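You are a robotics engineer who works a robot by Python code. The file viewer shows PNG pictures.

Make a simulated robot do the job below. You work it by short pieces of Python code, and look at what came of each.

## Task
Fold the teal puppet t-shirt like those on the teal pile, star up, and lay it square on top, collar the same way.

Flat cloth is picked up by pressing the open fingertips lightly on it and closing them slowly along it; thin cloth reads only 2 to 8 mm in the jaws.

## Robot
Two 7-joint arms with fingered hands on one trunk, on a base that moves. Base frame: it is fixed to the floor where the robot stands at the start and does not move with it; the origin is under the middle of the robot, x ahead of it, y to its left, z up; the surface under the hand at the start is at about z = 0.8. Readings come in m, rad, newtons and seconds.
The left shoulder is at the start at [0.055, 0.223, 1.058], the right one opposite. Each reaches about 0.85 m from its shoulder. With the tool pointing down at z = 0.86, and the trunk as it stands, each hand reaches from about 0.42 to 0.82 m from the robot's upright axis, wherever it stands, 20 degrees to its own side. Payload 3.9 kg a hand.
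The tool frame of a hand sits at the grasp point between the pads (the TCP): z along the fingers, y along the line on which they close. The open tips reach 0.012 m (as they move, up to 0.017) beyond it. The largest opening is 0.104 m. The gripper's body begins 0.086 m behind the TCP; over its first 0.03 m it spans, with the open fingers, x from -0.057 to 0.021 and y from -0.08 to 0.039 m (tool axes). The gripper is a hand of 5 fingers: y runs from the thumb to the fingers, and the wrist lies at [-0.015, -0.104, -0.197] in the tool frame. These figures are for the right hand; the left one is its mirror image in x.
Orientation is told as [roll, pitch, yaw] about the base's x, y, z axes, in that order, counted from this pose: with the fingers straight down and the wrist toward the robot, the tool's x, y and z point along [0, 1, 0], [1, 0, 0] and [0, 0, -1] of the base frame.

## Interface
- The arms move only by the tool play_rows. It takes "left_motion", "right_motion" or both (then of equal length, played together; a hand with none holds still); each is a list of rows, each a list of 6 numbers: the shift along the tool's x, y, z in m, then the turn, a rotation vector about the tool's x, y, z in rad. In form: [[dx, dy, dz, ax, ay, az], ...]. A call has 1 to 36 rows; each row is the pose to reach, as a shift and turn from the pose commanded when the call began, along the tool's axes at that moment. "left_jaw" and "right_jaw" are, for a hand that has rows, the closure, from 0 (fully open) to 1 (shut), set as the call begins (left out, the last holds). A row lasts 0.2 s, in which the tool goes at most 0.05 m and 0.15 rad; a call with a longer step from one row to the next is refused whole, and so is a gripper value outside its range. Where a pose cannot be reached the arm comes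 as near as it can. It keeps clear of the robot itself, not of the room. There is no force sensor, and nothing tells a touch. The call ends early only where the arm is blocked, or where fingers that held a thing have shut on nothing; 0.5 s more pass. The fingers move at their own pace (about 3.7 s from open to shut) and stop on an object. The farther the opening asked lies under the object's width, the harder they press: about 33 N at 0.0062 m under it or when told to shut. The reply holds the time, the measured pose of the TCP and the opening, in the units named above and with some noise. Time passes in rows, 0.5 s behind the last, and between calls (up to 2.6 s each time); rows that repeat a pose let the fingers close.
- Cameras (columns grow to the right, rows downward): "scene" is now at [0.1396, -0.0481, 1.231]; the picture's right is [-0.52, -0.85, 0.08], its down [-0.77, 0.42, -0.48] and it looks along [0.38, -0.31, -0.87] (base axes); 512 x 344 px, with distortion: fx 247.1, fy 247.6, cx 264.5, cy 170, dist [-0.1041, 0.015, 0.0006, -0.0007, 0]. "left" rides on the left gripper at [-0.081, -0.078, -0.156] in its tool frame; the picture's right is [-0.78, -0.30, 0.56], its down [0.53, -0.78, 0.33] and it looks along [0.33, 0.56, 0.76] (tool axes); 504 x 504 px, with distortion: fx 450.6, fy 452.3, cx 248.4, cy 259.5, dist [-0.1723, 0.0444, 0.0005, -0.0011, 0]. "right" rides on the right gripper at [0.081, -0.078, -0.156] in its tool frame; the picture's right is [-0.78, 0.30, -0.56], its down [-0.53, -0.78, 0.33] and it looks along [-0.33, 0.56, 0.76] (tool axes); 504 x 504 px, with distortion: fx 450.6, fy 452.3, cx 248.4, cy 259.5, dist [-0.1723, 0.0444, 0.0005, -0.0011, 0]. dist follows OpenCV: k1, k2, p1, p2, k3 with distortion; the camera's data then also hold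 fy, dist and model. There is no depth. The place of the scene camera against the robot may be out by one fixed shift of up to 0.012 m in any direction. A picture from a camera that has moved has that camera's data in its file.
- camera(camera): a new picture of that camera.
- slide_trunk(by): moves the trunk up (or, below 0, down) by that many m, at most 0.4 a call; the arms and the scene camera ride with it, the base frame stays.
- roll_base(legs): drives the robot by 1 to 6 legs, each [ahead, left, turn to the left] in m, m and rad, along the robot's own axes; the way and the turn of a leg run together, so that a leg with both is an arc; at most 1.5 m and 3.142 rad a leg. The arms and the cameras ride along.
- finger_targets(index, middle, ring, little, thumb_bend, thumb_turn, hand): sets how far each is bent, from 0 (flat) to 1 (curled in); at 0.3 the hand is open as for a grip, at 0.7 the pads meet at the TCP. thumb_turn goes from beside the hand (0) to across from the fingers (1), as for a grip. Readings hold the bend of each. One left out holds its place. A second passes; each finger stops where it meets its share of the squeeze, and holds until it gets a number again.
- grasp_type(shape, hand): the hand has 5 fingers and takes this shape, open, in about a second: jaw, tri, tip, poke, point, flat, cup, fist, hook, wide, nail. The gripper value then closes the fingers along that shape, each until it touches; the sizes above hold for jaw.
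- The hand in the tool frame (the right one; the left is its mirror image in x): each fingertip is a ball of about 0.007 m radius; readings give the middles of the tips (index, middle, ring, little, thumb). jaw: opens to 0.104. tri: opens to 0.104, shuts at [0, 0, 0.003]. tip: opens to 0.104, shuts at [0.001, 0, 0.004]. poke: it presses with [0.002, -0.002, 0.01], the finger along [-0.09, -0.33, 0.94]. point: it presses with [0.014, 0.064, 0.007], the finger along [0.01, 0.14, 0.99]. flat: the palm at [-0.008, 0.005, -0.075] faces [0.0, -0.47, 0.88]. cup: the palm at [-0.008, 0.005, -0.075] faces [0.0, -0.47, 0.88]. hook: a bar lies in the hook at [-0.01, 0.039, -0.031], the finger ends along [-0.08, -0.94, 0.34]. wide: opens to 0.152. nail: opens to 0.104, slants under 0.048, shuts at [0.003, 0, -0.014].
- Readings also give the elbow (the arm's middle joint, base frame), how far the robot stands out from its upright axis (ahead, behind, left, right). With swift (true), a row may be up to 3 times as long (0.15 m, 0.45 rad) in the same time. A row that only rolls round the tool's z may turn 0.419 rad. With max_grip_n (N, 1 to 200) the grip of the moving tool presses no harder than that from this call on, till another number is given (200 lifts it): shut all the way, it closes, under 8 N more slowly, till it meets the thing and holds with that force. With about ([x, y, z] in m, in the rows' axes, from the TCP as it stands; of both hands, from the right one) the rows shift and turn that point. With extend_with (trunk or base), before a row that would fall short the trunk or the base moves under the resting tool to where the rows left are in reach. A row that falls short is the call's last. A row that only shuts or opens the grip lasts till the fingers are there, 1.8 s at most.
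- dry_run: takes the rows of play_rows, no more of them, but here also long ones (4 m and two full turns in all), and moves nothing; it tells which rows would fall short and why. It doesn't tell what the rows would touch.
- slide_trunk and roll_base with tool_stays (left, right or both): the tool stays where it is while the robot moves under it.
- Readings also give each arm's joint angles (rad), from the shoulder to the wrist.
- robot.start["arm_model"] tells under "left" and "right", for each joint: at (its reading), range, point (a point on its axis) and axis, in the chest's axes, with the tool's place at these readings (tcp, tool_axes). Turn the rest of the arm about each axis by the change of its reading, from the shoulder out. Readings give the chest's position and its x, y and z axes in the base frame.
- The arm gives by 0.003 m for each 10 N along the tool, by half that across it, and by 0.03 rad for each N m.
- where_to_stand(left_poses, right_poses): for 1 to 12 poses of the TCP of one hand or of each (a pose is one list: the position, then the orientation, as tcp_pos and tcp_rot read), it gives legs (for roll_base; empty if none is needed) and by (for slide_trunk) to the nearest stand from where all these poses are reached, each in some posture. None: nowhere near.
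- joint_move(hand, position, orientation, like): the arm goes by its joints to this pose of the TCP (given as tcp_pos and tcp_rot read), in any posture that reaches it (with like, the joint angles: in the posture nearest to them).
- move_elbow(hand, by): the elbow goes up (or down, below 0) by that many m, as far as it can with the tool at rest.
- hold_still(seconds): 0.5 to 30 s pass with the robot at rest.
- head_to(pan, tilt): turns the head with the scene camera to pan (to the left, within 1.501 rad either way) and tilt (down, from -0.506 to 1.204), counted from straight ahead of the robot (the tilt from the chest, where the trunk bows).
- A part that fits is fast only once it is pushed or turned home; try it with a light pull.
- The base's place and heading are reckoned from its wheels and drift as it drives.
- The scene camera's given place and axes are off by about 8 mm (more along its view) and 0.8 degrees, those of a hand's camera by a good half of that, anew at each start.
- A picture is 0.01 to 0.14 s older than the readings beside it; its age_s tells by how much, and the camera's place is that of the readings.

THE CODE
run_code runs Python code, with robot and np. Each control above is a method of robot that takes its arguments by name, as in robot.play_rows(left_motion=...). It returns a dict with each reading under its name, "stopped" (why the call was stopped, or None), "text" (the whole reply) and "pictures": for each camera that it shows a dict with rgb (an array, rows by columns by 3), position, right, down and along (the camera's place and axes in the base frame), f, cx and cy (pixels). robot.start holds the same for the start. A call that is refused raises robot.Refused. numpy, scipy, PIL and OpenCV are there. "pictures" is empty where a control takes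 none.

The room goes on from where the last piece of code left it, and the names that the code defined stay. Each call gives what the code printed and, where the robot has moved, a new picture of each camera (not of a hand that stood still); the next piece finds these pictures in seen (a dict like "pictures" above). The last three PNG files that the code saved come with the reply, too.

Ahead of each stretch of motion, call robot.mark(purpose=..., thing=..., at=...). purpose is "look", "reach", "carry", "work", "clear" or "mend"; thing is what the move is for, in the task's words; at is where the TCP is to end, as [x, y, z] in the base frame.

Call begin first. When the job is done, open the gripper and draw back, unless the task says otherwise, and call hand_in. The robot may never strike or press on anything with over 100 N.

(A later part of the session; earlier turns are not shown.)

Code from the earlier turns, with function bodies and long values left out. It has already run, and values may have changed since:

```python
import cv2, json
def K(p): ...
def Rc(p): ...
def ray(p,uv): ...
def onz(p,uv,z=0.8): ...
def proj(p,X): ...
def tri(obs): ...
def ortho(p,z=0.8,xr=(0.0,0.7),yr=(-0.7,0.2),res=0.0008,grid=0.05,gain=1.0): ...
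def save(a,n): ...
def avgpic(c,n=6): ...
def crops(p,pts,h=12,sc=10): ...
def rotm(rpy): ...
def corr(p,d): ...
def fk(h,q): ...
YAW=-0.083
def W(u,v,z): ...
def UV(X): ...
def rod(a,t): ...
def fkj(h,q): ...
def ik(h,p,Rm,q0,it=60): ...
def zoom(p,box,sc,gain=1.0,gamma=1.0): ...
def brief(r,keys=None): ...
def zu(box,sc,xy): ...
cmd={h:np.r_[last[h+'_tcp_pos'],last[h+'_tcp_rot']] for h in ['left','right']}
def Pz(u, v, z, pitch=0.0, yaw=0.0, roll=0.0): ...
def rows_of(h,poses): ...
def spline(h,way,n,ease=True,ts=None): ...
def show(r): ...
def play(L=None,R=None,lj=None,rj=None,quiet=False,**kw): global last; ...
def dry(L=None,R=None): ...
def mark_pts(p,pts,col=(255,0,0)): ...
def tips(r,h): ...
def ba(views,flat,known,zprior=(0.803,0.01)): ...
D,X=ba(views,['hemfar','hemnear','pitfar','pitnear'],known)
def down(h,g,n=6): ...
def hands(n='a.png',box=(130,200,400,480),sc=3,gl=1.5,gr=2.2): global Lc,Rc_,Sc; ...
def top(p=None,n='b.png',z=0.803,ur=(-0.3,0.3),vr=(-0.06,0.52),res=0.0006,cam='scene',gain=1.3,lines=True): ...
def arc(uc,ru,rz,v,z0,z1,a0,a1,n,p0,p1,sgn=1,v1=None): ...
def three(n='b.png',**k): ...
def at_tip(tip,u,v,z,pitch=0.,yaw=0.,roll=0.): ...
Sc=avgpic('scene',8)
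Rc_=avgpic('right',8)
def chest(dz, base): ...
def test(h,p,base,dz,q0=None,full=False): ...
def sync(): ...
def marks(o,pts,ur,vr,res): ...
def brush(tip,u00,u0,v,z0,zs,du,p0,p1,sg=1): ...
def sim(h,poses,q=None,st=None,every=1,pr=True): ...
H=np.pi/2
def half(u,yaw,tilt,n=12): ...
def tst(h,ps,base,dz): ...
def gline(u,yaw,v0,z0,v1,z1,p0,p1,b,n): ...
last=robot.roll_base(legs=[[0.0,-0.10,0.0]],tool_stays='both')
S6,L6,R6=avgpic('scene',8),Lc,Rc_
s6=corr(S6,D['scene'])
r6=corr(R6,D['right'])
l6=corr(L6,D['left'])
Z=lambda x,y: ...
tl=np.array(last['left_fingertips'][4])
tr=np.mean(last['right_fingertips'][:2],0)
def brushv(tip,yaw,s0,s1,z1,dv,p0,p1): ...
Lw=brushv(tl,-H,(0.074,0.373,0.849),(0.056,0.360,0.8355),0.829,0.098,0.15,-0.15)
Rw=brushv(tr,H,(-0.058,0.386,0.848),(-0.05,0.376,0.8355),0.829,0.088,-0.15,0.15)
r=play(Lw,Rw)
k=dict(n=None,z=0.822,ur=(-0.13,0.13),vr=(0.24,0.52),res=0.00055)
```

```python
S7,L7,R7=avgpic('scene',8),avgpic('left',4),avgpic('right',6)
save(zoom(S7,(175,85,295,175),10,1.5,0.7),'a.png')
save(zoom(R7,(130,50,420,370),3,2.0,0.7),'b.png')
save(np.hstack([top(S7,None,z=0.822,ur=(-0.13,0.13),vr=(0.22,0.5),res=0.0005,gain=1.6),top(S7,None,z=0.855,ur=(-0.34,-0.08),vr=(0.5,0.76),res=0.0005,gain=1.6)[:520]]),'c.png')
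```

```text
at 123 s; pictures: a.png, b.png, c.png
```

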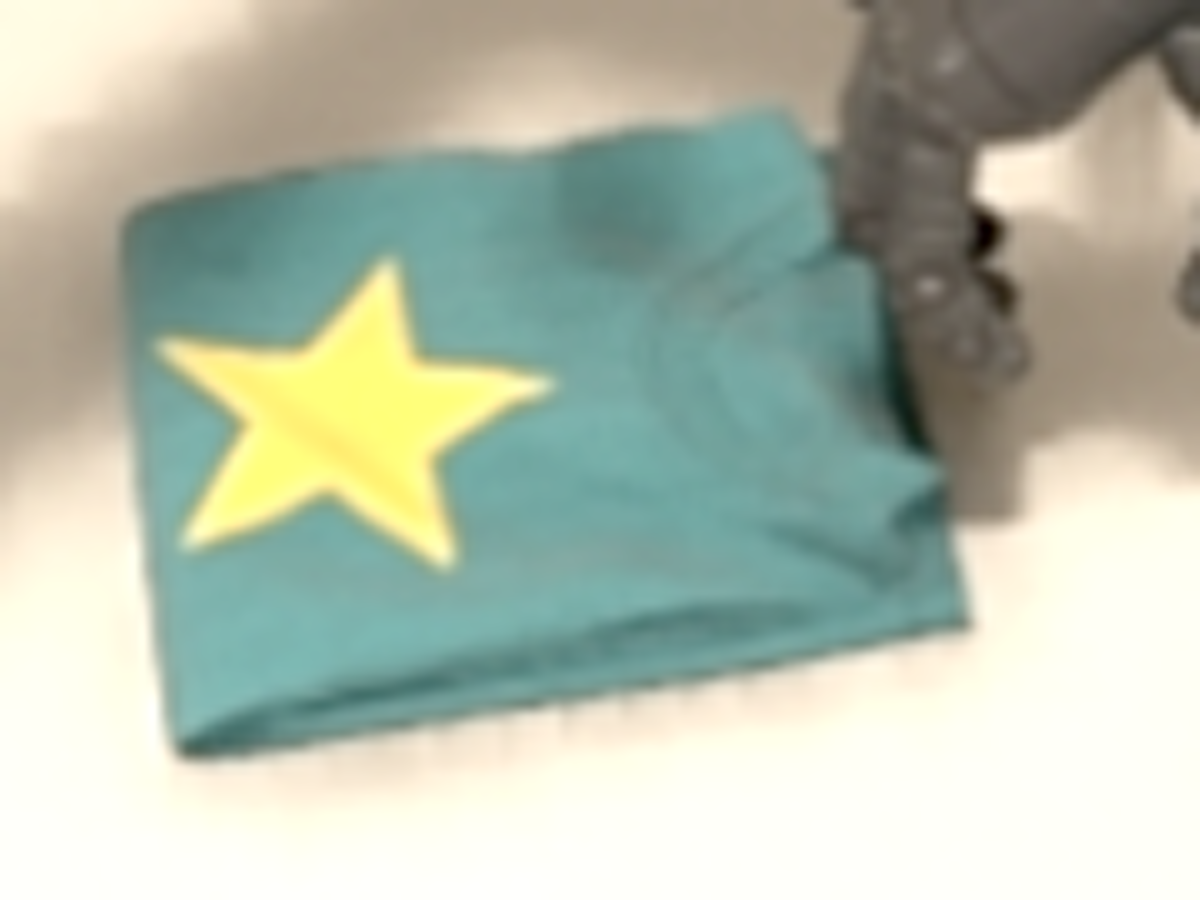

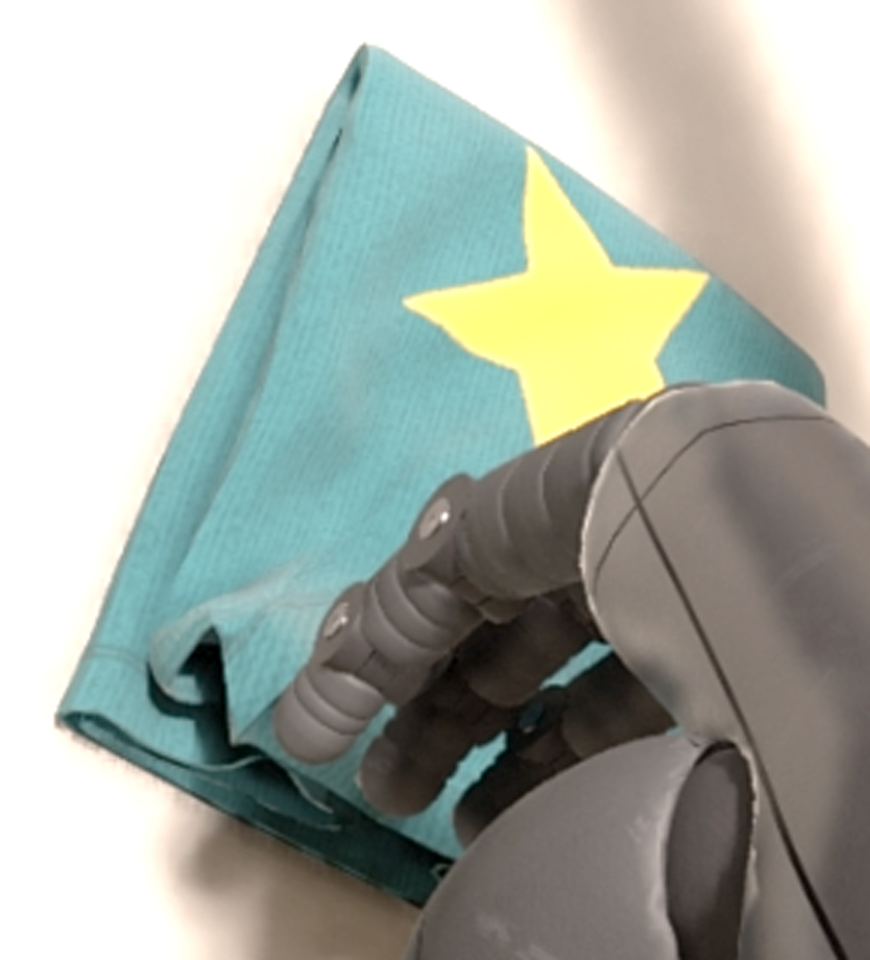

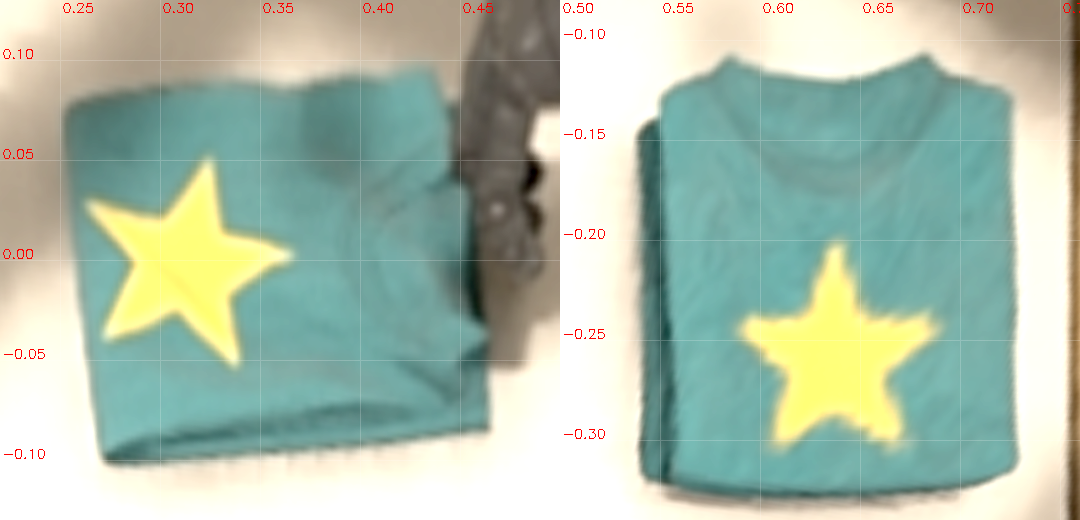

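```python
Y0=-0.15
gr=Pz(-0.004,0.355,0.8275,-0.02,Y0)
Rw=spline('right',[Pz(-0.04,0.47,0.90,0.08,1.0),Pz(-0.015,0.39,0.885,0.0,0.15),Pz(-0.004,0.355,0.85,-0.02,Y0),gr],20,ts=[0,0.3,0.68,0.86,1])
Lw=spline('left',[Pz(0.03,0.33,0.95,-0.15,-1.3),Pz(-0.04,0.18,0.97,-0.2,-0.75),Pz(-0.07,0.14,0.97,-0.25,-0.4)],20,ts=[0,0.3,0.65,1])
def slide(z,n=20):
    out=[]
    for k in range(1,n+1):
        t=k/n;t=0.5*t+0.5*(0.5-0.5*np.cos(np.pi*t))
        out.append(Pz(-0.004+0.07*(1-(1-t)**2),0.355+0.279*t,z,-0.02,Y0+1.475*min(1,t/0.92)))
    return out
sim('right',Rw+slide(0.827),every=5);sim('left',Lw,every=10)
dry(Lw[1::2]+[Lw[-1]]*10,Rw[1::2]+slide(0.827,10))
```

```text
right 0 e 0.000 margin 0.84/5 elbow [-0.2327  0.8041  1.1074] wrist [-0.0403  0.57    1.1073] [-0.0389  0.5436  1.0591]
right 5 e 0.000 margin 0.74/3 elbow [-0.2371  0.8106  1.1114] wrist [-0.0684  0.5589  1.1058] [-0.0551  0.5331  1.0591]
right 10 e 0.000 margin 0.66/3 elbow [-0.2042  0.7564  1.0995] wrist [-0.1098  0.4686  1.0916] [-0.08    0.4562  1.047 ]
right 15 e 0.000 margin 0.47/5 elbow [-0.1784  0.6492  1.0656] wrist [-0.1134  0.3539  1.0465] [-0.0797  0.3589  1.0033]
right 20 e 0.000 margin 0.56/5 elbow [-0.1827  0.6585  1.0557] wrist [-0.1094  0.3665  1.0221] [-0.0756  0.37    0.9789]
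right 25 e 0.000 margin 0.85/1 elbow [-0.2011  0.7377  1.0739] wrist [-0.0741  0.4676  1.0221] [-0.0411  0.4589  0.9789]
right 30 e 0.000 margin 0.87/2 elbow [-0.2294  0.7978  1.1006] wrist [-0.016   0.5975  1.0221] [0.0089 0.5742 0.9789]
right 35 e 0.000 margin 0.88/4 elbow [-0.238   0.8027  1.08  ] wrist [0.041  0.6996 1.0221] [0.0528 0.6677 0.9789]
right 39 e 0.000 margin 0.81/4 elbow [-0.2377  0.8016  1.078 ] wrist [0.0542 0.7427 1.0222] [0.0625 0.7098 0.9789]
left 0 e 0.000 margin 0.54/1 elbow [-0.1602  0.1428  1.1097] wrist [0.0673 0.3411 1.0818] [0.068  0.3803 1.0432]
left 10 e 0.000 margin 0.57/3 elbow [-0.3205 -0.1209  1.1749] wrist [-0.1029  0.0876  1.1431] [-0.0768  0.1188  1.106 ]
left 19 e 0.000 margin 0.23/3 elbow [-0.405  -0.156   1.1612] wrist [-0.2023  0.0678  1.1353] [-0.1627  0.0845  1.101 ]
every row is in reach
left fingertips at the last pose, as now bent (base frame): [[0.455, -0.128, 0.973], [0.462, -0.112, 0.972], [0.469, -0.098, 0.977], [0.476, -0.084, 0.989], [0.416, -0.1, 0.961]]
right fingertips at the last pose, as now bent (base frame): [[0.535, -0.59, 0.824], [0.551, -0.595, 0.824], [0.567, -0.601, 0.828], [0.581, -0.604, 0.841], [0.525, -0.638, 0.824]]
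at 123 s; pictures: scene
```

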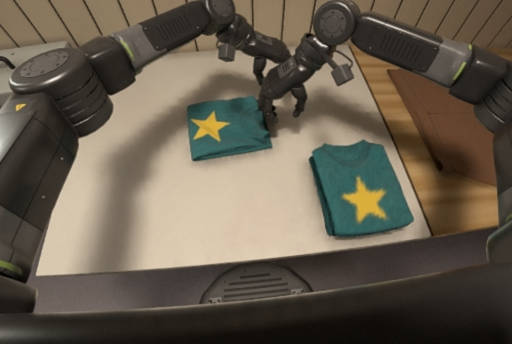

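```python
Rw=spline('right',[Pz(-0.056,0.495,0.90,0.13,1.45),Pz(-0.045,0.455,0.90,0.08,0.9),Pz(-0.015,0.385,0.88,0.0,0.1),Pz(-0.004,0.355,0.848,-0.02,Y0),gr],24,ts=[0,0.17,0.42,0.72,0.87,1])
Lw=spline('left',[Pz(0.055,0.38,0.935,-0.15,-1.45),Pz(-0.01,0.21,0.965,-0.2,-0.85),Pz(-0.05,0.15,0.97,-0.25,-0.4)],24,ts=[0,0.2,0.55,1])
print(max(np.linalg.norm(np.diff(np.array(Rw)[:,3:],axis=0),axis=1)),max(np.linalg.norm(np.diff(np.array(Lw)[:,:3],axis=0),axis=1)))
robot.mark(purpose='reach',thing='folded teal t-shirt',at=list(gr[:3]))
r=play(Lw,Rw,lj=0.52,rj=0.25)
print(UV(tips(r,'right')))
hands()
```

```text
0.15543852178912113 0.03129650314699369
Traceback (most recent call last):
  File "code53", line 6, in <module>
    r=play(Lw,Rw,lj=0.52,rj=0.25)
  File "code11", line 31, in play
    r=robot.play_rows(**a);last=r
Refused: row 13 steps farther than a row can; nothing moved
at 123 s; pictures: scene
```

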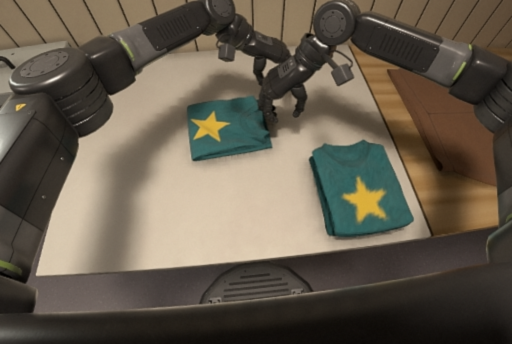

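```python
Rw=spline('right',[Pz(-0.056,0.495,0.90,0.13,1.45),Pz(-0.045,0.455,0.90,0.08,0.9),Pz(-0.015,0.385,0.88,0.0,0.1),Pz(-0.004,0.355,0.848,-0.02,Y0),gr],26,ts=[0,0.17,0.42,0.72,0.87,1])
Lw=spline('left',[Pz(0.055,0.38,0.935,-0.15,-1.45),Pz(-0.01,0.21,0.965,-0.2,-0.85),Pz(-0.05,0.15,0.97,-0.25,-0.4)],26,ts=[0,0.2,0.55,1])
r=play(Lw,Rw,lj=0.52,rj=0.25)
print(UV(tips(r,'right')))
hands()
```

```text
t 129.2 stopped None base [-0.0284, -0.3217, -0.098] chest z 1.1548
left uvz [-0.0492  0.1522  0.9709] err [ 0.0007 -0.0023  0.0009] rot err [-0.     0.    -0.004] w 0.0494 bend [0.51, 0.51, 0.51, 0.51, 0.52, 1.0]
    q [1.735, 1.316, -1.751, 2.225, 0.951, -0.764, 0.799] tips [[0.032, 0.0035], [0.0321, 0.0034], [0.0319, 0.0008], [-0.0331, 0.0035]]
right uvz [-0.0023  0.3564  0.8279] err [ 0.0016 -0.0016  0.0004] rot err [-0.002 -0.004  0.01 ] w 0.0771 bend [0.4, 0.4, 0.4, 0.4, 0.41, 0.99]
    q [1.311, 0.173, -1.592, 1.571, 0.586, -1.494, 1.592] tips [[0.0464, 0.0042], [0.0461, 0.0039], [0.046, -0.0002], [-0.0463, 0.0031]]
[[ 0.0446  0.3569  0.8248]
 [ 0.042   0.3734  0.8251]
 [ 0.0395  0.3896  0.8293]
 [ 0.0391  0.4047  0.8434]
 [-0.048   0.3501  0.8237]]
at 129 s; pictures: scene, right, left, a.png
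```

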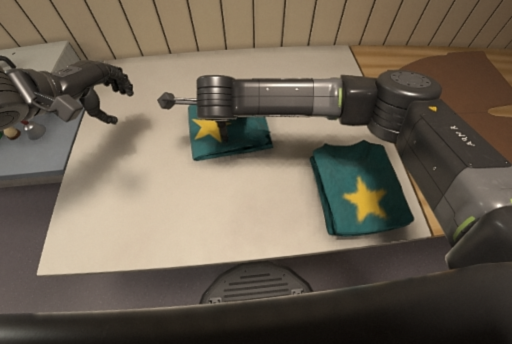

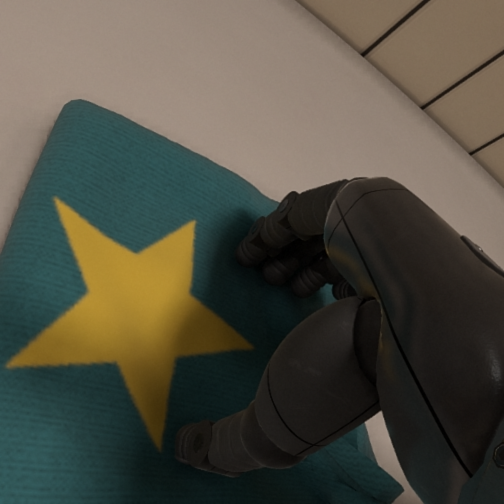

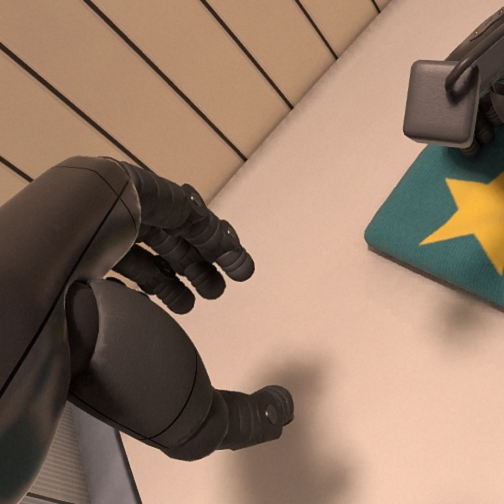

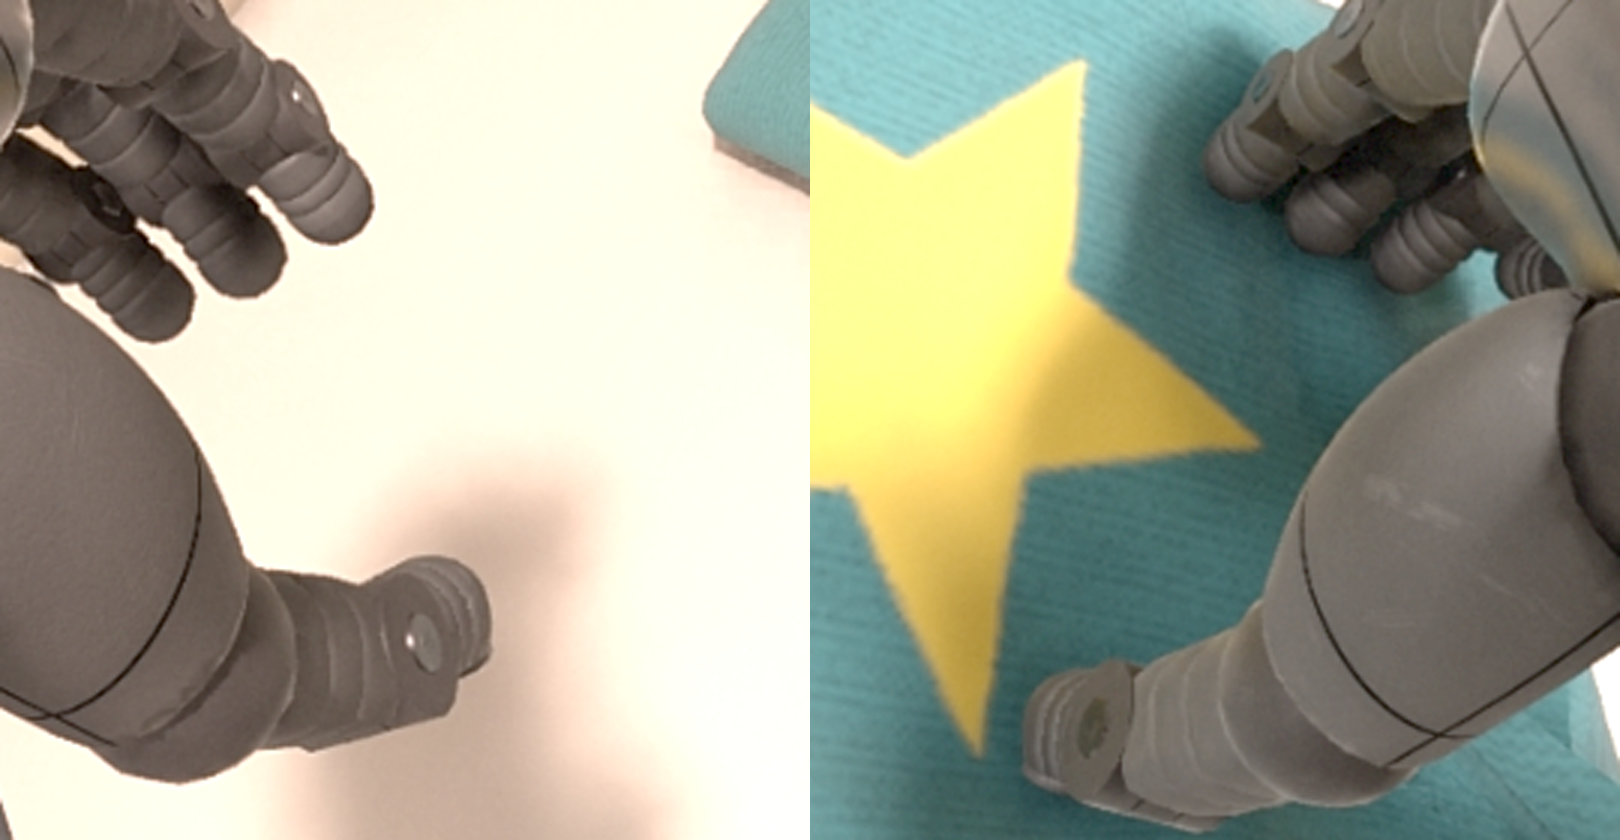

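```python
r=play(None,[Pz(-0.004,0.355,z,-0.015,Y0) for z in (0.825,0.8232)])
print(UV(tips(r,'right')))
```

```text
t 130.2 stopped None base [-0.0284, -0.3217, -0.098] chest z 1.1548
left uvz [-0.0496  0.1518  0.9705] err [ 0.0003 -0.0019  0.0005] rot err [-0.     0.    -0.004] w 0.0494 bend [0.51, 0.51, 0.51, 0.51, 0.52, 1.0]
    q [1.735, 1.318, -1.751, 2.225, 0.949, -0.763, 0.799] tips [[0.032, 0.0035], [0.0321, 0.0034], [0.0319, 0.0008], [-0.0331, 0.0035]]
right uvz [-0.003   0.3562  0.8246] err [ 0.0009 -0.0013  0.0014] rot err [-0.003 -0.002  0.004] w 0.0772 bend [0.4, 0.4, 0.4, 0.4, 0.41, 0.99]
    q [1.304, 0.169, -1.592, 1.562, 0.588, -1.494, 1.59] tips [[0.0464, 0.0042], [0.0461, 0.0039], [0.046, -0.0002], [-0.0463, 0.0031]]
[[ 0.0439  0.3569  0.8212]
 [ 0.0411  0.3734  0.8215]
 [ 0.0386  0.3896  0.8257]
 [ 0.0382  0.4047  0.8398]
 [-0.0487  0.3496  0.8207]]
at 130 s; pictures: scene, right
```

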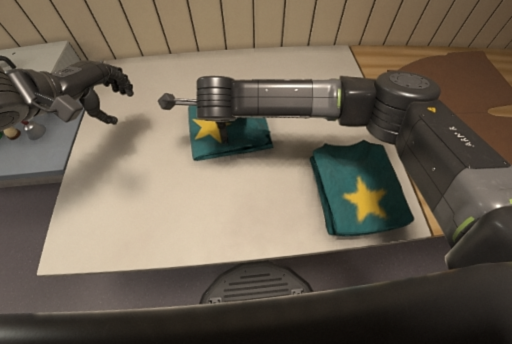

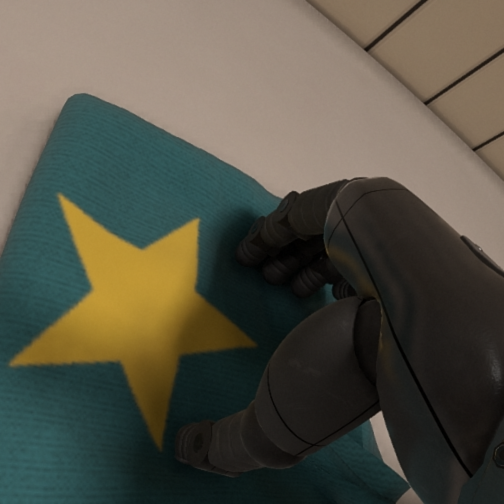

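```python
def slide(z,n=22):
    out=[]
    for k in range(1,n+1):
        t=k/n;t=0.6*t+0.4*(0.5-0.5*np.cos(np.pi*t))
        out.append(Pz(-0.004+0.07*(1-(1-t)**2),0.355+0.277*t,z,-0.025,Y0+1.475*min(1,t/0.95)))
    return out
SL=slide(0.8224)
robot.mark(purpose='carry',thing='folded teal t-shirt, slid to behind the pile',at=list(SL[-1][:3]))
r=play(None,SL[:8])
print(UV(tips(r,'right')))
```

```text
t 133.1 stopped None base [-0.0284, -0.3217, -0.098] chest z 1.1559
left uvz [-0.0495  0.1517  0.9705] err [ 0.0004 -0.0018  0.0005] rot err [-0.     0.    -0.004] w 0.0494 bend [0.51, 0.51, 0.51, 0.51, 0.52, 1.0]
    q [1.731, 1.318, -1.752, 2.224, 0.948, -0.757, 0.798] tips [[0.032, 0.0035], [0.0321, 0.0034], [0.0319, 0.0008], [-0.0331, 0.0035]]
right uvz [0.0366 0.4491 0.8229] err [ 0.0014 -0.0014  0.0005] rot err [-0.002  -0.003   0.0027] w 0.0775 bend [0.4, 0.4, 0.4, 0.4, 0.41, 0.99]
    q [1.358, 0.522, -1.627, 1.611, 0.782, -0.934, 0.956] tips [[0.0464, 0.0042], [0.0461, 0.0039], [0.046, -0.0002], [-0.0463, 0.0031]]
[[ 0.0776  0.4265  0.82  ]
 [ 0.0834  0.4422  0.8203]
 [ 0.0892  0.4575  0.8244]
 [ 0.0963  0.4709  0.8386]
 [-0.0064  0.466   0.8185]]
at 133 s; pictures: scene, right
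```

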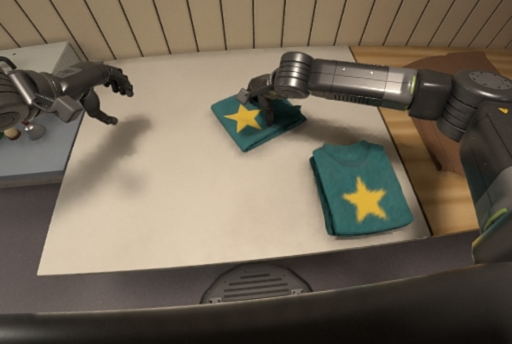

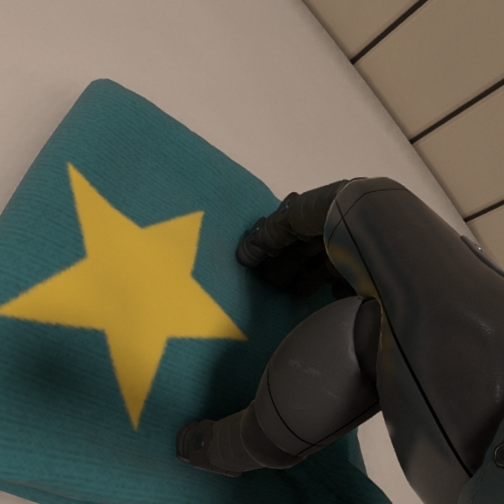

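```python
def star(p,cam,z,n=5):
    im=p['rgb'].astype(float);m=((im[...,0]-im[...,2])/(im[...,0]+im[...,2]+1)>0.42)&(im[...,0]>45)&(im[...,1]>0.6*im[...,0])
    nl,lab,st,_=cv2.connectedComponentsWithStats(m.astype(np.uint8));out=[]
    for i in range(1,nl):
        if st[i,4]<150: continue
        c=max(cv2.findContours((lab==i).astype(np.uint8),cv2.RETR_EXTERNAL,cv2.CHAIN_APPROX_NONE)[0],key=len)[:,0]
        P=UV(onz(corr(p,D[cam]),c,z))[:,:2];M=cv2.moments((P*1000).astype(np.float32));ce=np.array([M['m10'],M['m01']])/M['m00']/1000
        d=P-ce;r=np.linalg.norm(d,axis=1);a=np.arctan2(-d[:,1],d[:,0])
        out.append((ce,np.angle(np.sum(r**4*np.exp(5j*a)))/5,r.max(),st[i,4]))
    return out
Rq=avgpic('right',3);Sc=avgpic('scene',4)
print('now R',star(Rq,'right',0.823));print('now S',star(Sc,'scene',0.823));print('before',star(S7,'scene',0.827));print('pile',star(S7,'scene',0.856))
print(cmd['right'][5]-YAW)
top(Sc,'a.png',z=0.818,ur=(-0.15,0.2),vr=(0.28,0.62),res=0.0005);
```

```text
now R [(array([0.0191, 0.405 ]), np.float64(0.15990955847416943), np.float64(0.054385416268179027), np.int32(20738))]
now S [(array([0.0173, 0.4053]), np.float64(0.1398117941101736), np.float64(0.043283720890861875), np.int32(302)), (array([-0.1487,  0.8355]), np.float64(-0.5440934634612734), np.float64(0.08620181916356714), np.int32(245)), (array([-0.226 ,  0.8201]), np.float64(-0.37128978028372084), np.float64(0.043186186263556865), np.int32(261)), (array([-0.2486,  0.6539]), np.float64(0.009318092566955776), np.float64(0.04655032164437946), np.int32(618))]
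before [(array([-0.007,  0.313]), np.float64(-0.20649007381646628), np.float64(0.04110506813530188), np.int32(321)), (array([-0.1627,  0.8874]), np.float64(0.09331042400980996), np.float64(0.1394072242106279), np.int32(1403)), (array([-0.25 ,  0.652]), np.float64(0.008801071881505477), np.float64(0.04605017907862293), np.int32(623))]
pile [(array([-0.0311,  0.3179]), np.float64(-0.20649008674951505), np.float64(0.03871102575553273), np.int32(321)), (array([-0.1777,  0.8588]), np.float64(0.09331033662739516), np.float64(0.13128785765192805), np.int32(1403)), (array([-0.2599,  0.6372]), np.float64(0.008801085372883434), np.float64(0.043368128917170394), np.int32(623))]
0.37028500313960566
at 133 s; pictures: a.png
```

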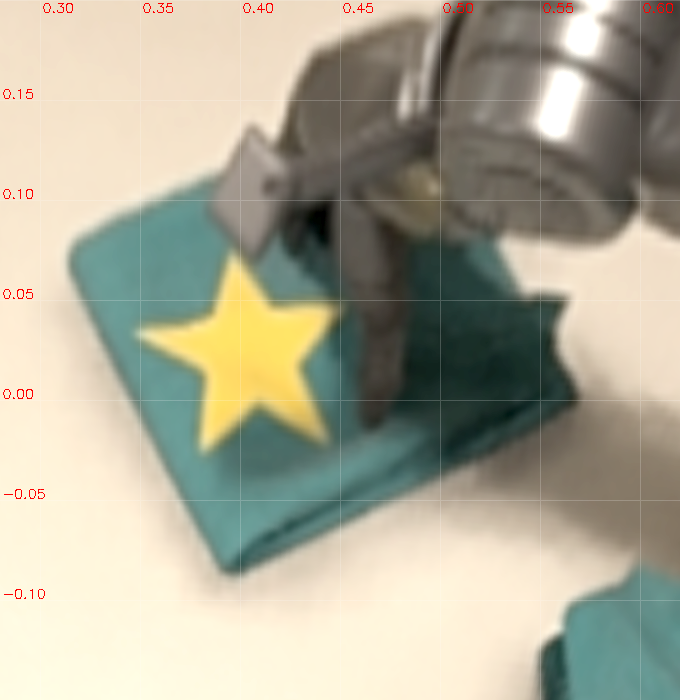

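```python
out=[]
for k in range(1,15):
    t=k/14;t=0.6*t+0.4*(0.5-0.5*np.cos(np.pi*t))
    out.append(Pz(0.035+0.031*(1-(1-t)**2),0.4477+0.183*t,0.8212,-0.02,0.37+1.13*min(1,t/0.95)))
robot.mark(purpose='carry',thing='folded teal t-shirt, slid to behind the pile',at=list(out[-1][:3]))
r=play(None,out)
Rq=avgpic('right',3);Sc=avgpic('scene',4)
print('now R',star(Rq,'right',0.823));print('now S',star(Sc,'scene',0.823))
k=dict(n=None,z=0.818,ur=(-0.12,0.22),vr=(0.48,0.8),res=0.00055)
save(np.hstack([top(Rq,cam='right',gain=1.8,**k),top(Sc,**k)]),'a.png')
```

```text
t 136.3 stopped None base [-0.0284, -0.3217, -0.098] chest z 1.1552
left uvz [-0.0496  0.1523  0.9707] err [ 0.0002 -0.0024  0.0007] rot err [-0.     0.    -0.004] w 0.0494 bend [0.51, 0.51, 0.51, 0.51, 0.52, 1.0]
    q [1.733, 1.319, -1.752, 2.225, 0.949, -0.759, 0.798] tips [[0.032, 0.0035], [0.0321, 0.0034], [0.0319, 0.0008], [-0.0331, 0.0035]]
right uvz [0.068  0.6312 0.823 ] err [ 0.0019 -0.0007  0.0018] rot err [-0.005 -0.004 -0.002] w 0.0588 bend [0.45, 0.47, 0.51, 0.51, 0.48, 1.0]
    q [1.332, 0.579, -1.408, 0.784, 2.077, -1.272, -1.482] tips [[0.039, 0.0048], [0.0359, 0.0042], [0.0319, 0.0002], [-0.035, 0.0032]]
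now R [(array([0.0196, 0.6229]), np.float64(0.03576542083619455), np.float64(0.06022501686554744), np.int32(18327)), (array([0.0301, 0.5944]), np.float64(-0.3056779625546321), np.float64(0.010153260444737976), np.int32(554))]
now S [(array([0.0273, 0.6218]), np.float64(-0.15565583053700122), np.float64(0.045818536254856934), np.int32(189)), (array([0.0253, 0.8246]), np.float64(-0.4867750631800167), np.float64(0.04938408851371054), np.int32(281)), (array([-0.0812,  0.8574]), np.float64(-0.14186343113454836), np.float64(0.08913254825698456), np.int32(548)), (array([-0.2284,  0.8407]), np.float64(-0.13184640488944233), np.float64(0.041712077572559916), np.int32(248)), (array([-0.2485,  0.654 ]), np.float64(0.00575408632409548), np.float64(0.04618792232119115), np.int32(621))]
at 136 s; pictures: scene, right, a.png
```

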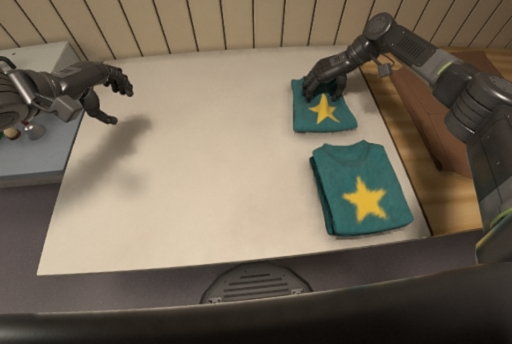

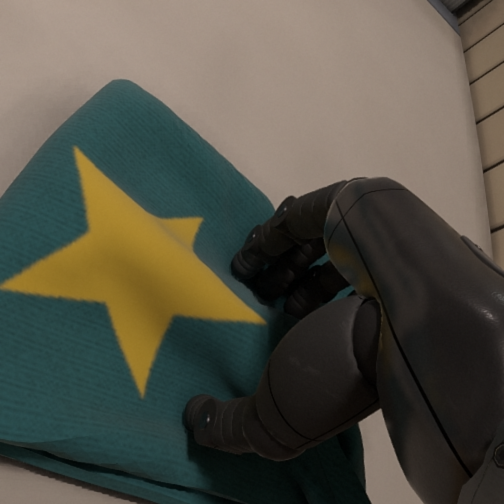

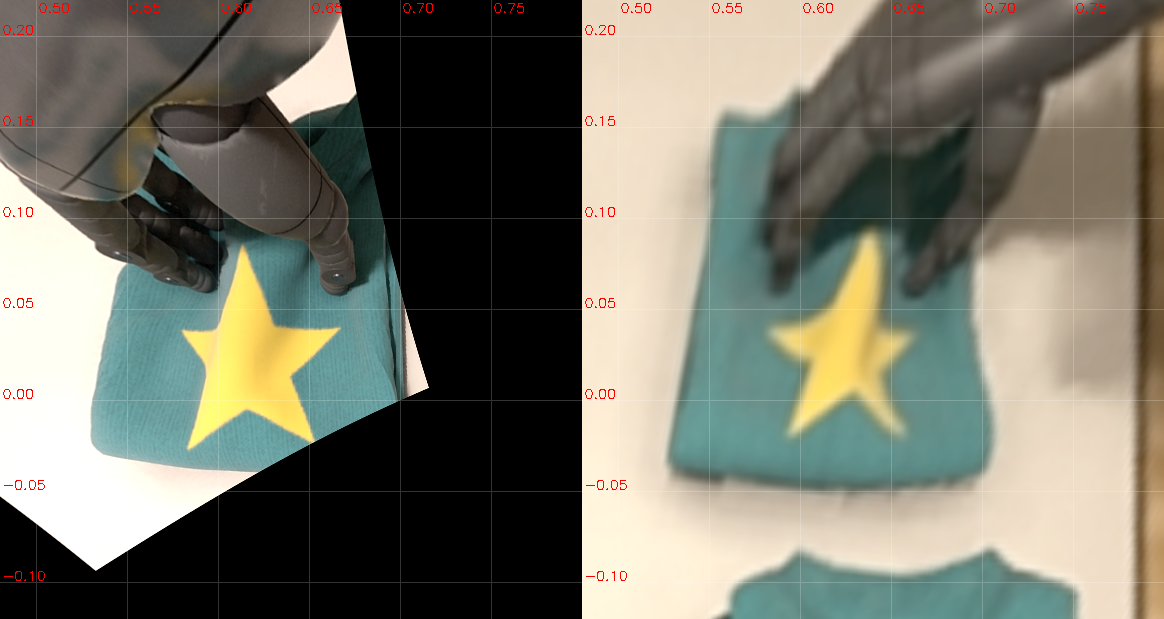

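```python
robot.mark(purpose='mend',thing='ridge in the folded teal t-shirt',at=list(W(0.066,0.642,0.823)))
r=play(None,spline('right',[Pz(0.066,0.641,0.8222,-0.02,1.52)],6),rj=0.19,max_grip_n=200)
Rq=avgpic('right',3);Sc=avgpic('scene',4)
print('now R',star(Rq,'right',0.823))
save(np.hstack([top(Rq,cam='right',gain=1.8,**k),top(Sc,**k)]),'a.png') if isinstance(k,dict) else None
```

```text
t 138.1 stopped None base [-0.0284, -0.3217, -0.098] chest z 1.1552
left uvz [-0.0496  0.1521  0.9707] err [ 0.0003 -0.0022  0.0007] rot err [-0.     0.    -0.004] w 0.0494 bend [0.51, 0.51, 0.51, 0.51, 0.52, 1.0]
    q [1.733, 1.319, -1.752, 2.225, 0.949, -0.759, 0.798] tips [[0.032, 0.0035], [0.0321, 0.0034], [0.0319, 0.0008], [-0.0331, 0.0035]]
right uvz [0.0678 0.6422 0.8236] err [ 0.0017 -0.0013  0.0014] rot err [ 0.    -0.004  0.005] w 0.0581 bend [0.45, 0.44, 0.43, 0.43, 0.49, 1.0]
    q [1.335, 0.569, -1.398, 0.726, 2.08, -1.321, -1.538] tips [[0.0389, 0.0047], [0.0421, 0.0039], [0.0425, 0.0006], [-0.0265, 0.0026]]
now R [(array([0.0211, 0.6343]), np.float64(0.12780109930351768), np.float64(0.06296251395118509), np.int32(16862))]
at 139 s; pictures: scene, right, a.png
```

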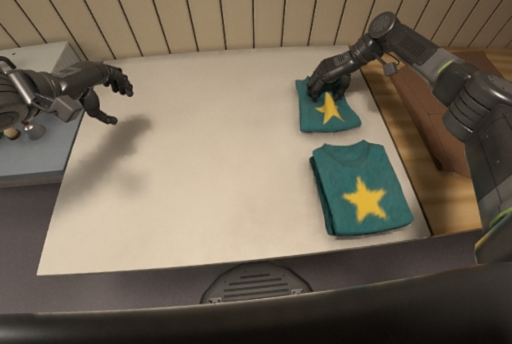

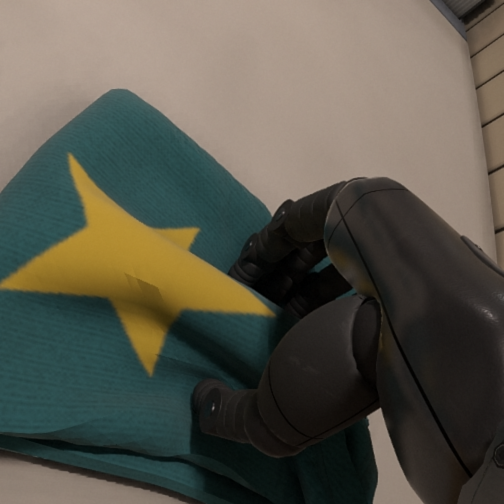

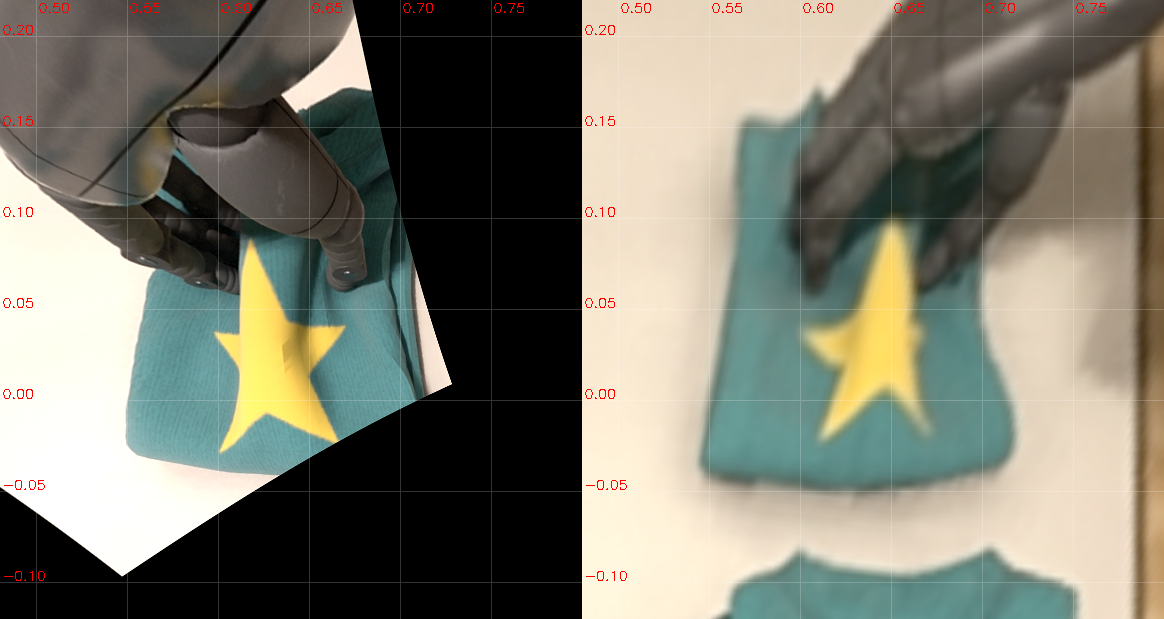

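```python
r=play(None,[Pz(0.066,0.641-0.001*i,min(0.8248,0.8228+0.0005*i),-0.0,1.52) for i in range(1,8)],rj=0.1)
print(r['right_fingertips'])
Rq=avgpic('right',3);Sc=avgpic('scene',4)
k=dict(n=None,z=0.818,ur=(-0.12,0.22),vr=(0.48,0.8),res=0.00055)
save(np.hstack([top(Rq,cam='right',gain=1.8,**k),top(Sc,**k)]),'a.png')
```

```text
t 140.5 stopped None base [-0.0284, -0.3217, -0.098] chest z 1.1552
left uvz [-0.0497  0.152   0.9708] err [ 0.0002 -0.0021  0.0008] rot err [-0.     0.    -0.004] w 0.0494 bend [0.51, 0.51, 0.51, 0.51, 0.52, 1.0]
    q [1.733, 1.319, -1.752, 2.225, 0.949, -0.759, 0.798] tips [[0.032, 0.0035], [0.0321, 0.0034], [0.0319, 0.0008], [-0.0331, 0.0035]]
right uvz [0.0678 0.6353 0.826 ] err [ 0.0017 -0.0014  0.0012] rot err [ 0.    -0.007  0.005] w 0.0441 bend [0.44, 0.39, 0.37, 0.38, 0.69, 0.96]
    q [1.342, 0.567, -1.405, 0.757, 2.061, -1.309, -1.501] tips [[0.0353, 0.0077], [0.0464, 0.0049], [0.0498, 0.0011], [-0.0231, 0.0066]]
[[0.0048, 0.0353, 0.0077], [-0.0113, 0.0464, 0.0049], [-0.0267, 0.0498, 0.0011], [-0.0427, 0.05, -0.0146], [0.0015, -0.0231, 0.0066]]
at 142 s; pictures: scene, right, a.png
```

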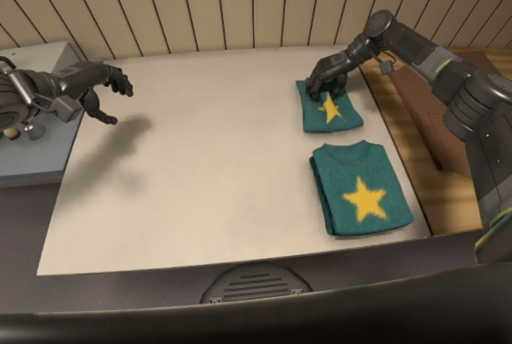

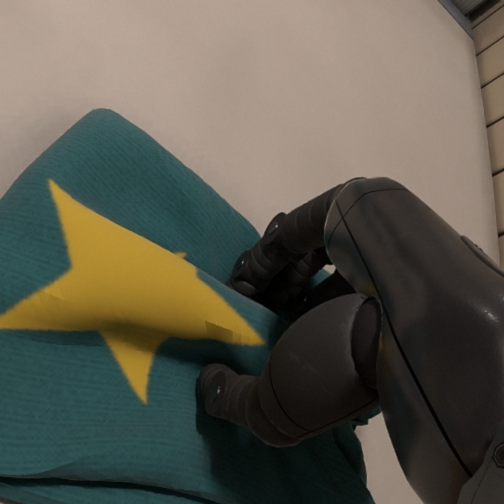

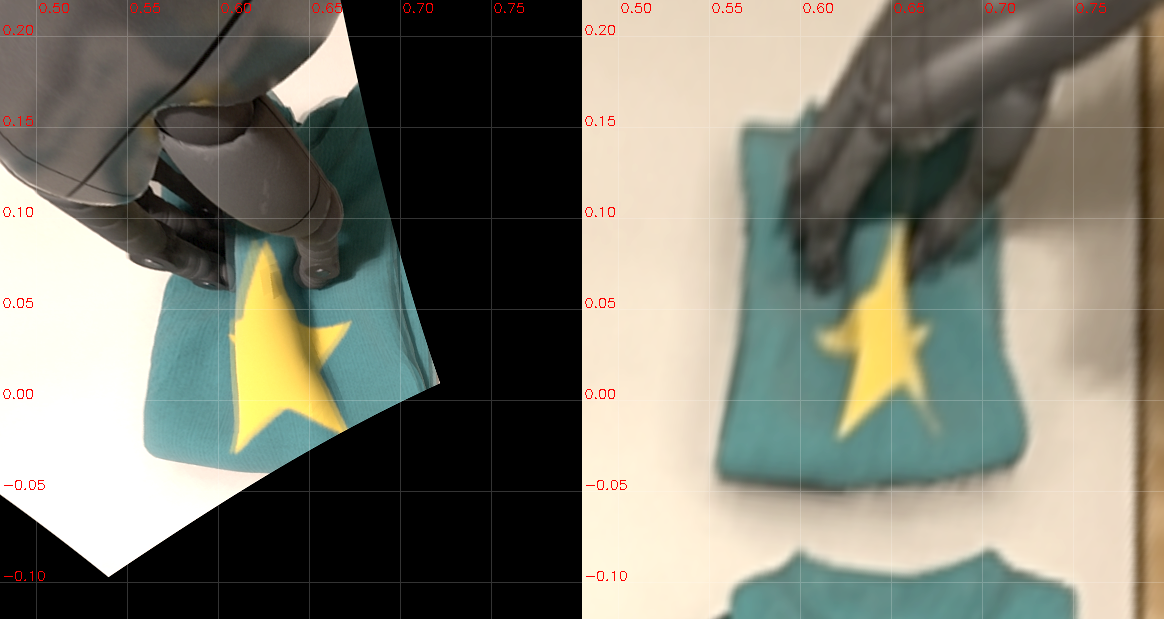

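```python
robot.mark(purpose='clear',thing='folded teal t-shirt',at=list(W(0.066,0.634,0.885)))
r=play(None,[Pz(0.066,0.634,z,-0.0,1.52) for z in (0.827,0.829,0.832,0.836,0.843,0.853,0.867,0.88,0.885)])
print(r['right_fingertips'])
Rq=avgpic('right',3);Sc=avgpic('scene',4)
save(np.hstack([top(Rq,cam='right',gain=1.8,**k),top(Sc,**k)]),'a.png')
```

```text
t 144.2 stopped None base [-0.0284, -0.3217, -0.098] chest z 1.1552
left uvz [-0.0493  0.1524  0.9706] err [ 0.0005 -0.0025  0.0006] rot err [-0.     0.    -0.004] w 0.0494 bend [0.51, 0.51, 0.51, 0.51, 0.52, 1.0]
    q [1.733, 1.319, -1.752, 2.225, 0.949, -0.761, 0.798] tips [[0.032, 0.0035], [0.0321, 0.0034], [0.0319, 0.0008], [-0.0331, 0.0035]]
right uvz [0.0675 0.636  0.8847] err [ 0.0013 -0.0021 -0.0003] rot err [ 0.002 -0.004  0.005] w 0.094 bend [0.35, 0.35, 0.35, 0.35, 0.33, 0.98]
    q [1.442, 0.62, -1.421, 0.859, 2.072, -1.36, -1.4] tips [[0.0514, 0.0039], [0.053, 0.0042], [0.0534, 0.0001], [-0.0548, 0.0024]]
[[0.0054, 0.0514, 0.0039], [-0.0104, 0.053, 0.0042], [-0.0264, 0.0534, 0.0001], [-0.0434, 0.0517, -0.016], [-0.0002, -0.0548, 0.0024]]
at 144 s; pictures: scene, right, a.png
```

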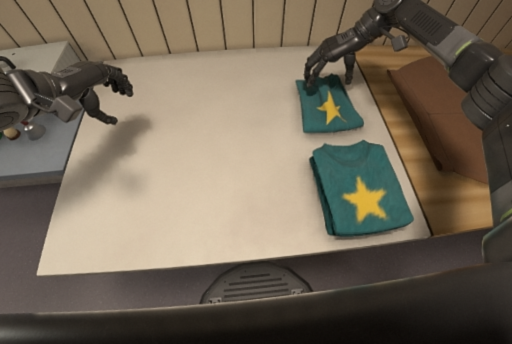

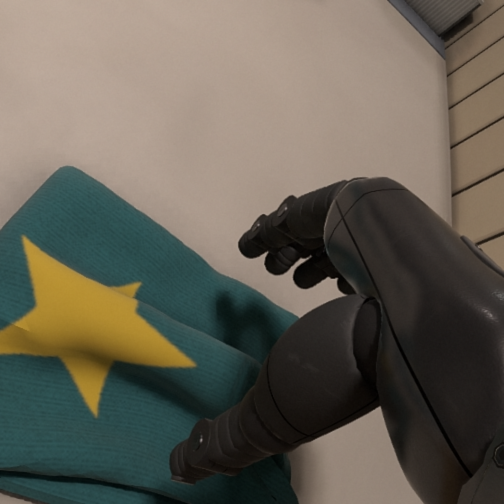

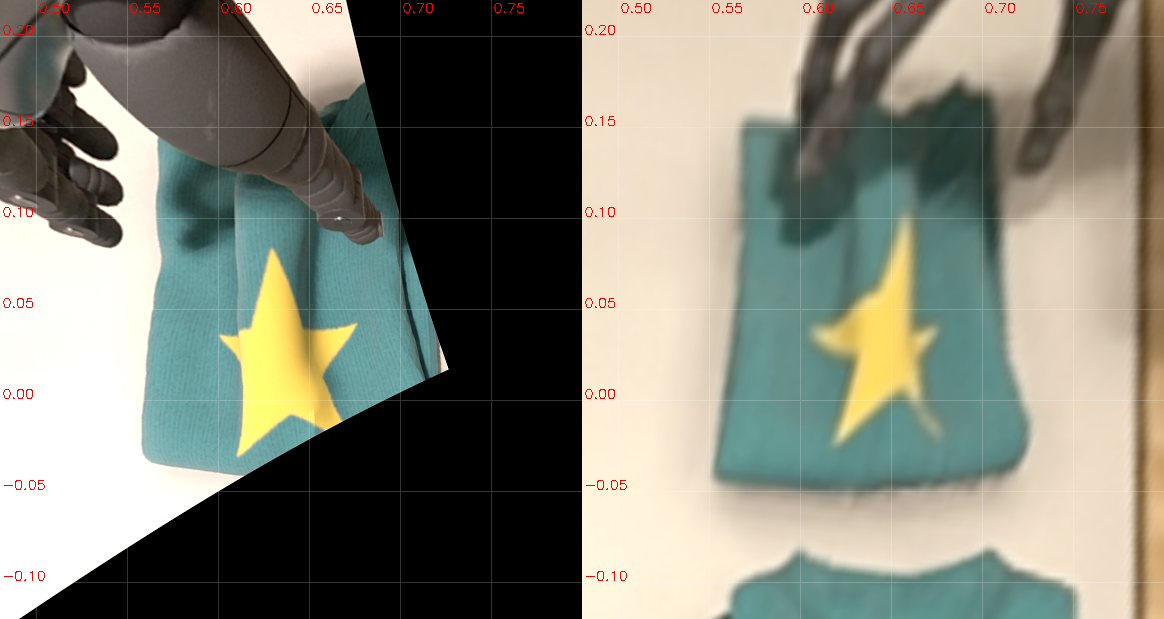

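```python
VC=0.636
def both(u,dv,z,pitch,yaw,roll=0.):
    return Pz(u,VC-dv,z,pitch,-yaw,-roll),Pz(u,VC+dv,z,pitch,yaw,roll)
l,r_=both(0,0.058,0.82,-0.3,0.35,0.15)
for p,sx in((l,-1),(r_,1)):
    print('cam',UV(p[:3]+rotm(p[3:])@[sx*0.081,-0.078,-0.156]),'ring',UV(p[:3]+rotm(p[3:])@[-sx*0.028,0.03,0]),'index',UV(p[:3]+rotm(p[3:])@[sx*0.006,0.03,0.004]))
PS=[both(0.085,0.048,0.823,-0.35,0.8),both(-0.02,0.058,0.82,-0.3,0.35,0.15),both(-0.1,0.058,0.95,-0.4,0.35,0.15),both(-0.30,0.058,0.88,-0.5,0.35,0.15),both(-0.35,0.058,0.88,-0.5,0.35,0.15)]
for ub in [-0.62,-0.66,-0.70,-0.74]:
  for dz in [0.09,0.14,0.19]:
    b=np.r_[W(ub,VC,0)[:2],YAW]
    print(ub,dz,[test('right',p[1],b,dz,q0=[1.3,0.7,-1.5,1.6,0.8,-1.0,1.2]) for p in PS])
print(UV(np.r_[last['robot x, y, heading'][:2],0]))
```

```text
cam [[-0.1356  0.5889  0.9559]] ring [[0.0376 0.5622 0.8249]] index [[0.0255 0.5943 0.8259]]
cam [[-0.1356  0.6831  0.9559]] ring [[0.0376 0.7098 0.8249]] index [[0.0255 0.6777 0.8259]]
-0.62 0.09 [' 0.64/1', ' 0.95/3', ' 0.43/3', ' X0.047', ' X0.102']
-0.62 0.14 [' 0.30/3', ' 0.91/1', ' 0.53/3', ' 0.08/3', ' 0.00/3']
-0.62 0.19 [' X0.029', ' 0.82/1', ' 0.66/3', ' 0.26/3', ' 0.18/3']
-0.66 0.09 [' X0.006', ' 0.90/1', ' 0.59/3', ' 0.01/3', ' X0.059']
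-0.66 0.14 [' X0.056', ' 0.82/1', ' 0.69/3', ' 0.17/3', ' 0.06/3']
-0.66 0.19 [' X0.105', ' 0.72/1', ' 0.82/3', ' 0.34/3', ' 0.24/3']
-0.7 0.09 [' X0.051', ' 0.80/1', ' 0.75/3', ' 0.11/3', ' X0.008']
-0.7 0.14 [' X0.105', ' 0.71/1', ' 0.85/3', ' 0.27/3', ' 0.15/3']
-0.7 0.19 [' X0.159', ' 0.38/2', ' 0.97/1', ' 0.44/3', ' 0.32/3']
-0.74 0.09 [' X0.120', ' 0.68/1', ' 0.93/3', ' 0.23/3', ' 0.09/3']
-0.74 0.14 [' X0.155', ' 0.50/3', ' 0.95/1', ' 0.38/3', ' 0.24/3']
-0.74 0.19 [' X0.212', ' X0.031', ' 0.89/1', ' 0.55/3', ' 0.41/3']
[[-0.5152  0.3901  0.    ]]
at 144 s; pictures: none, as the robot has not moved
```

```python
hl,hr=both(0.075,0.05,0.87,-0.3,0.8)
robot.mark(purpose='mend',thing='ridge in the folded teal t-shirt',at=list(hr[:3]))
r=play(None,spline('right',[hr],8),rj=0.97,max_grip_n=10,quiet=True)
c0={h:cmd[h].copy() for h in cmd};m0={h:np.r_[last[h+'_tcp_pos'],last[h+'_tcp_rot']] for h in cmd}
last=robot.roll_base(legs=[[-0.08,-0.08,0.0],[-0.02,-0.167,0.015]],tool_stays='right')
for h in cmd: cmd[h]=c0[h]+np.r_[last[h+'_tcp_pos'],last[h+'_tcp_rot']]-m0[h]
show(last);print(UV(np.r_[last['robot x, y, heading'][:2],0]),last['left_elbow'],last['right_elbow'])
Rq=avgpic('right',3);Sc=avgpic('scene',6)
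save(np.hstack([top(Rq,cam='right',gain=1.8,**k),top(Sc,**k)]),'a.png')
print(star(Sc,'scene',0.856))
```

```text
t 153.9 stopped None base [-0.155, -0.5587, -0.085] chest z 1.1547
left uvz [-0.1542  0.3933  0.9707] err [ 0.0004 -0.003   0.0008] rot err [-0.     0.    -0.004] w 0.0494 bend [0.51, 0.51, 0.51, 0.51, 0.52, 1.0]
    q [1.775, 1.319, -1.796, 2.227, 0.949, -0.752, 0.806] tips [[0.032, 0.0035], [0.0321, 0.0034], [0.0319, 0.0008], [-0.0331, 0.0035]]
right uvz [0.0776 0.6896 0.8702] err [ 0.0021 -0.0012 -0.0001] rot err [-0.002 -0.002  0.004] w 0.0013 bend [0.68, 0.69, 0.68, 0.68, 0.69, 1.0]
    q [1.4, 0.354, -1.541, 0.897, 1.862, -0.51, -0.529] tips [[0.0089, 0.0043], [0.0083, 0.0041], [0.0096, 0.0008], [-0.0095, 0.0039]]
[[-0.6218  0.6367  0.    ]] [0.022, -0.032, 1.164] [0.152, -0.9, 1.083]
[(array([-0.1435,  0.9746]), np.float64(-0.2992003707625702), np.float64(0.23233448113960264), np.int32(2942)), (array([-0.0048,  0.6391]), np.float64(-0.005196729468197079), np.float64(0.043481233325227624), np.int32(170)), (array([-0.2602,  0.6367]), np.float64(-0.0043655091965393075), np.float64(0.04278703170885309), np.int32(570))]
at 154 s; pictures: scene, right, left, a.png
```

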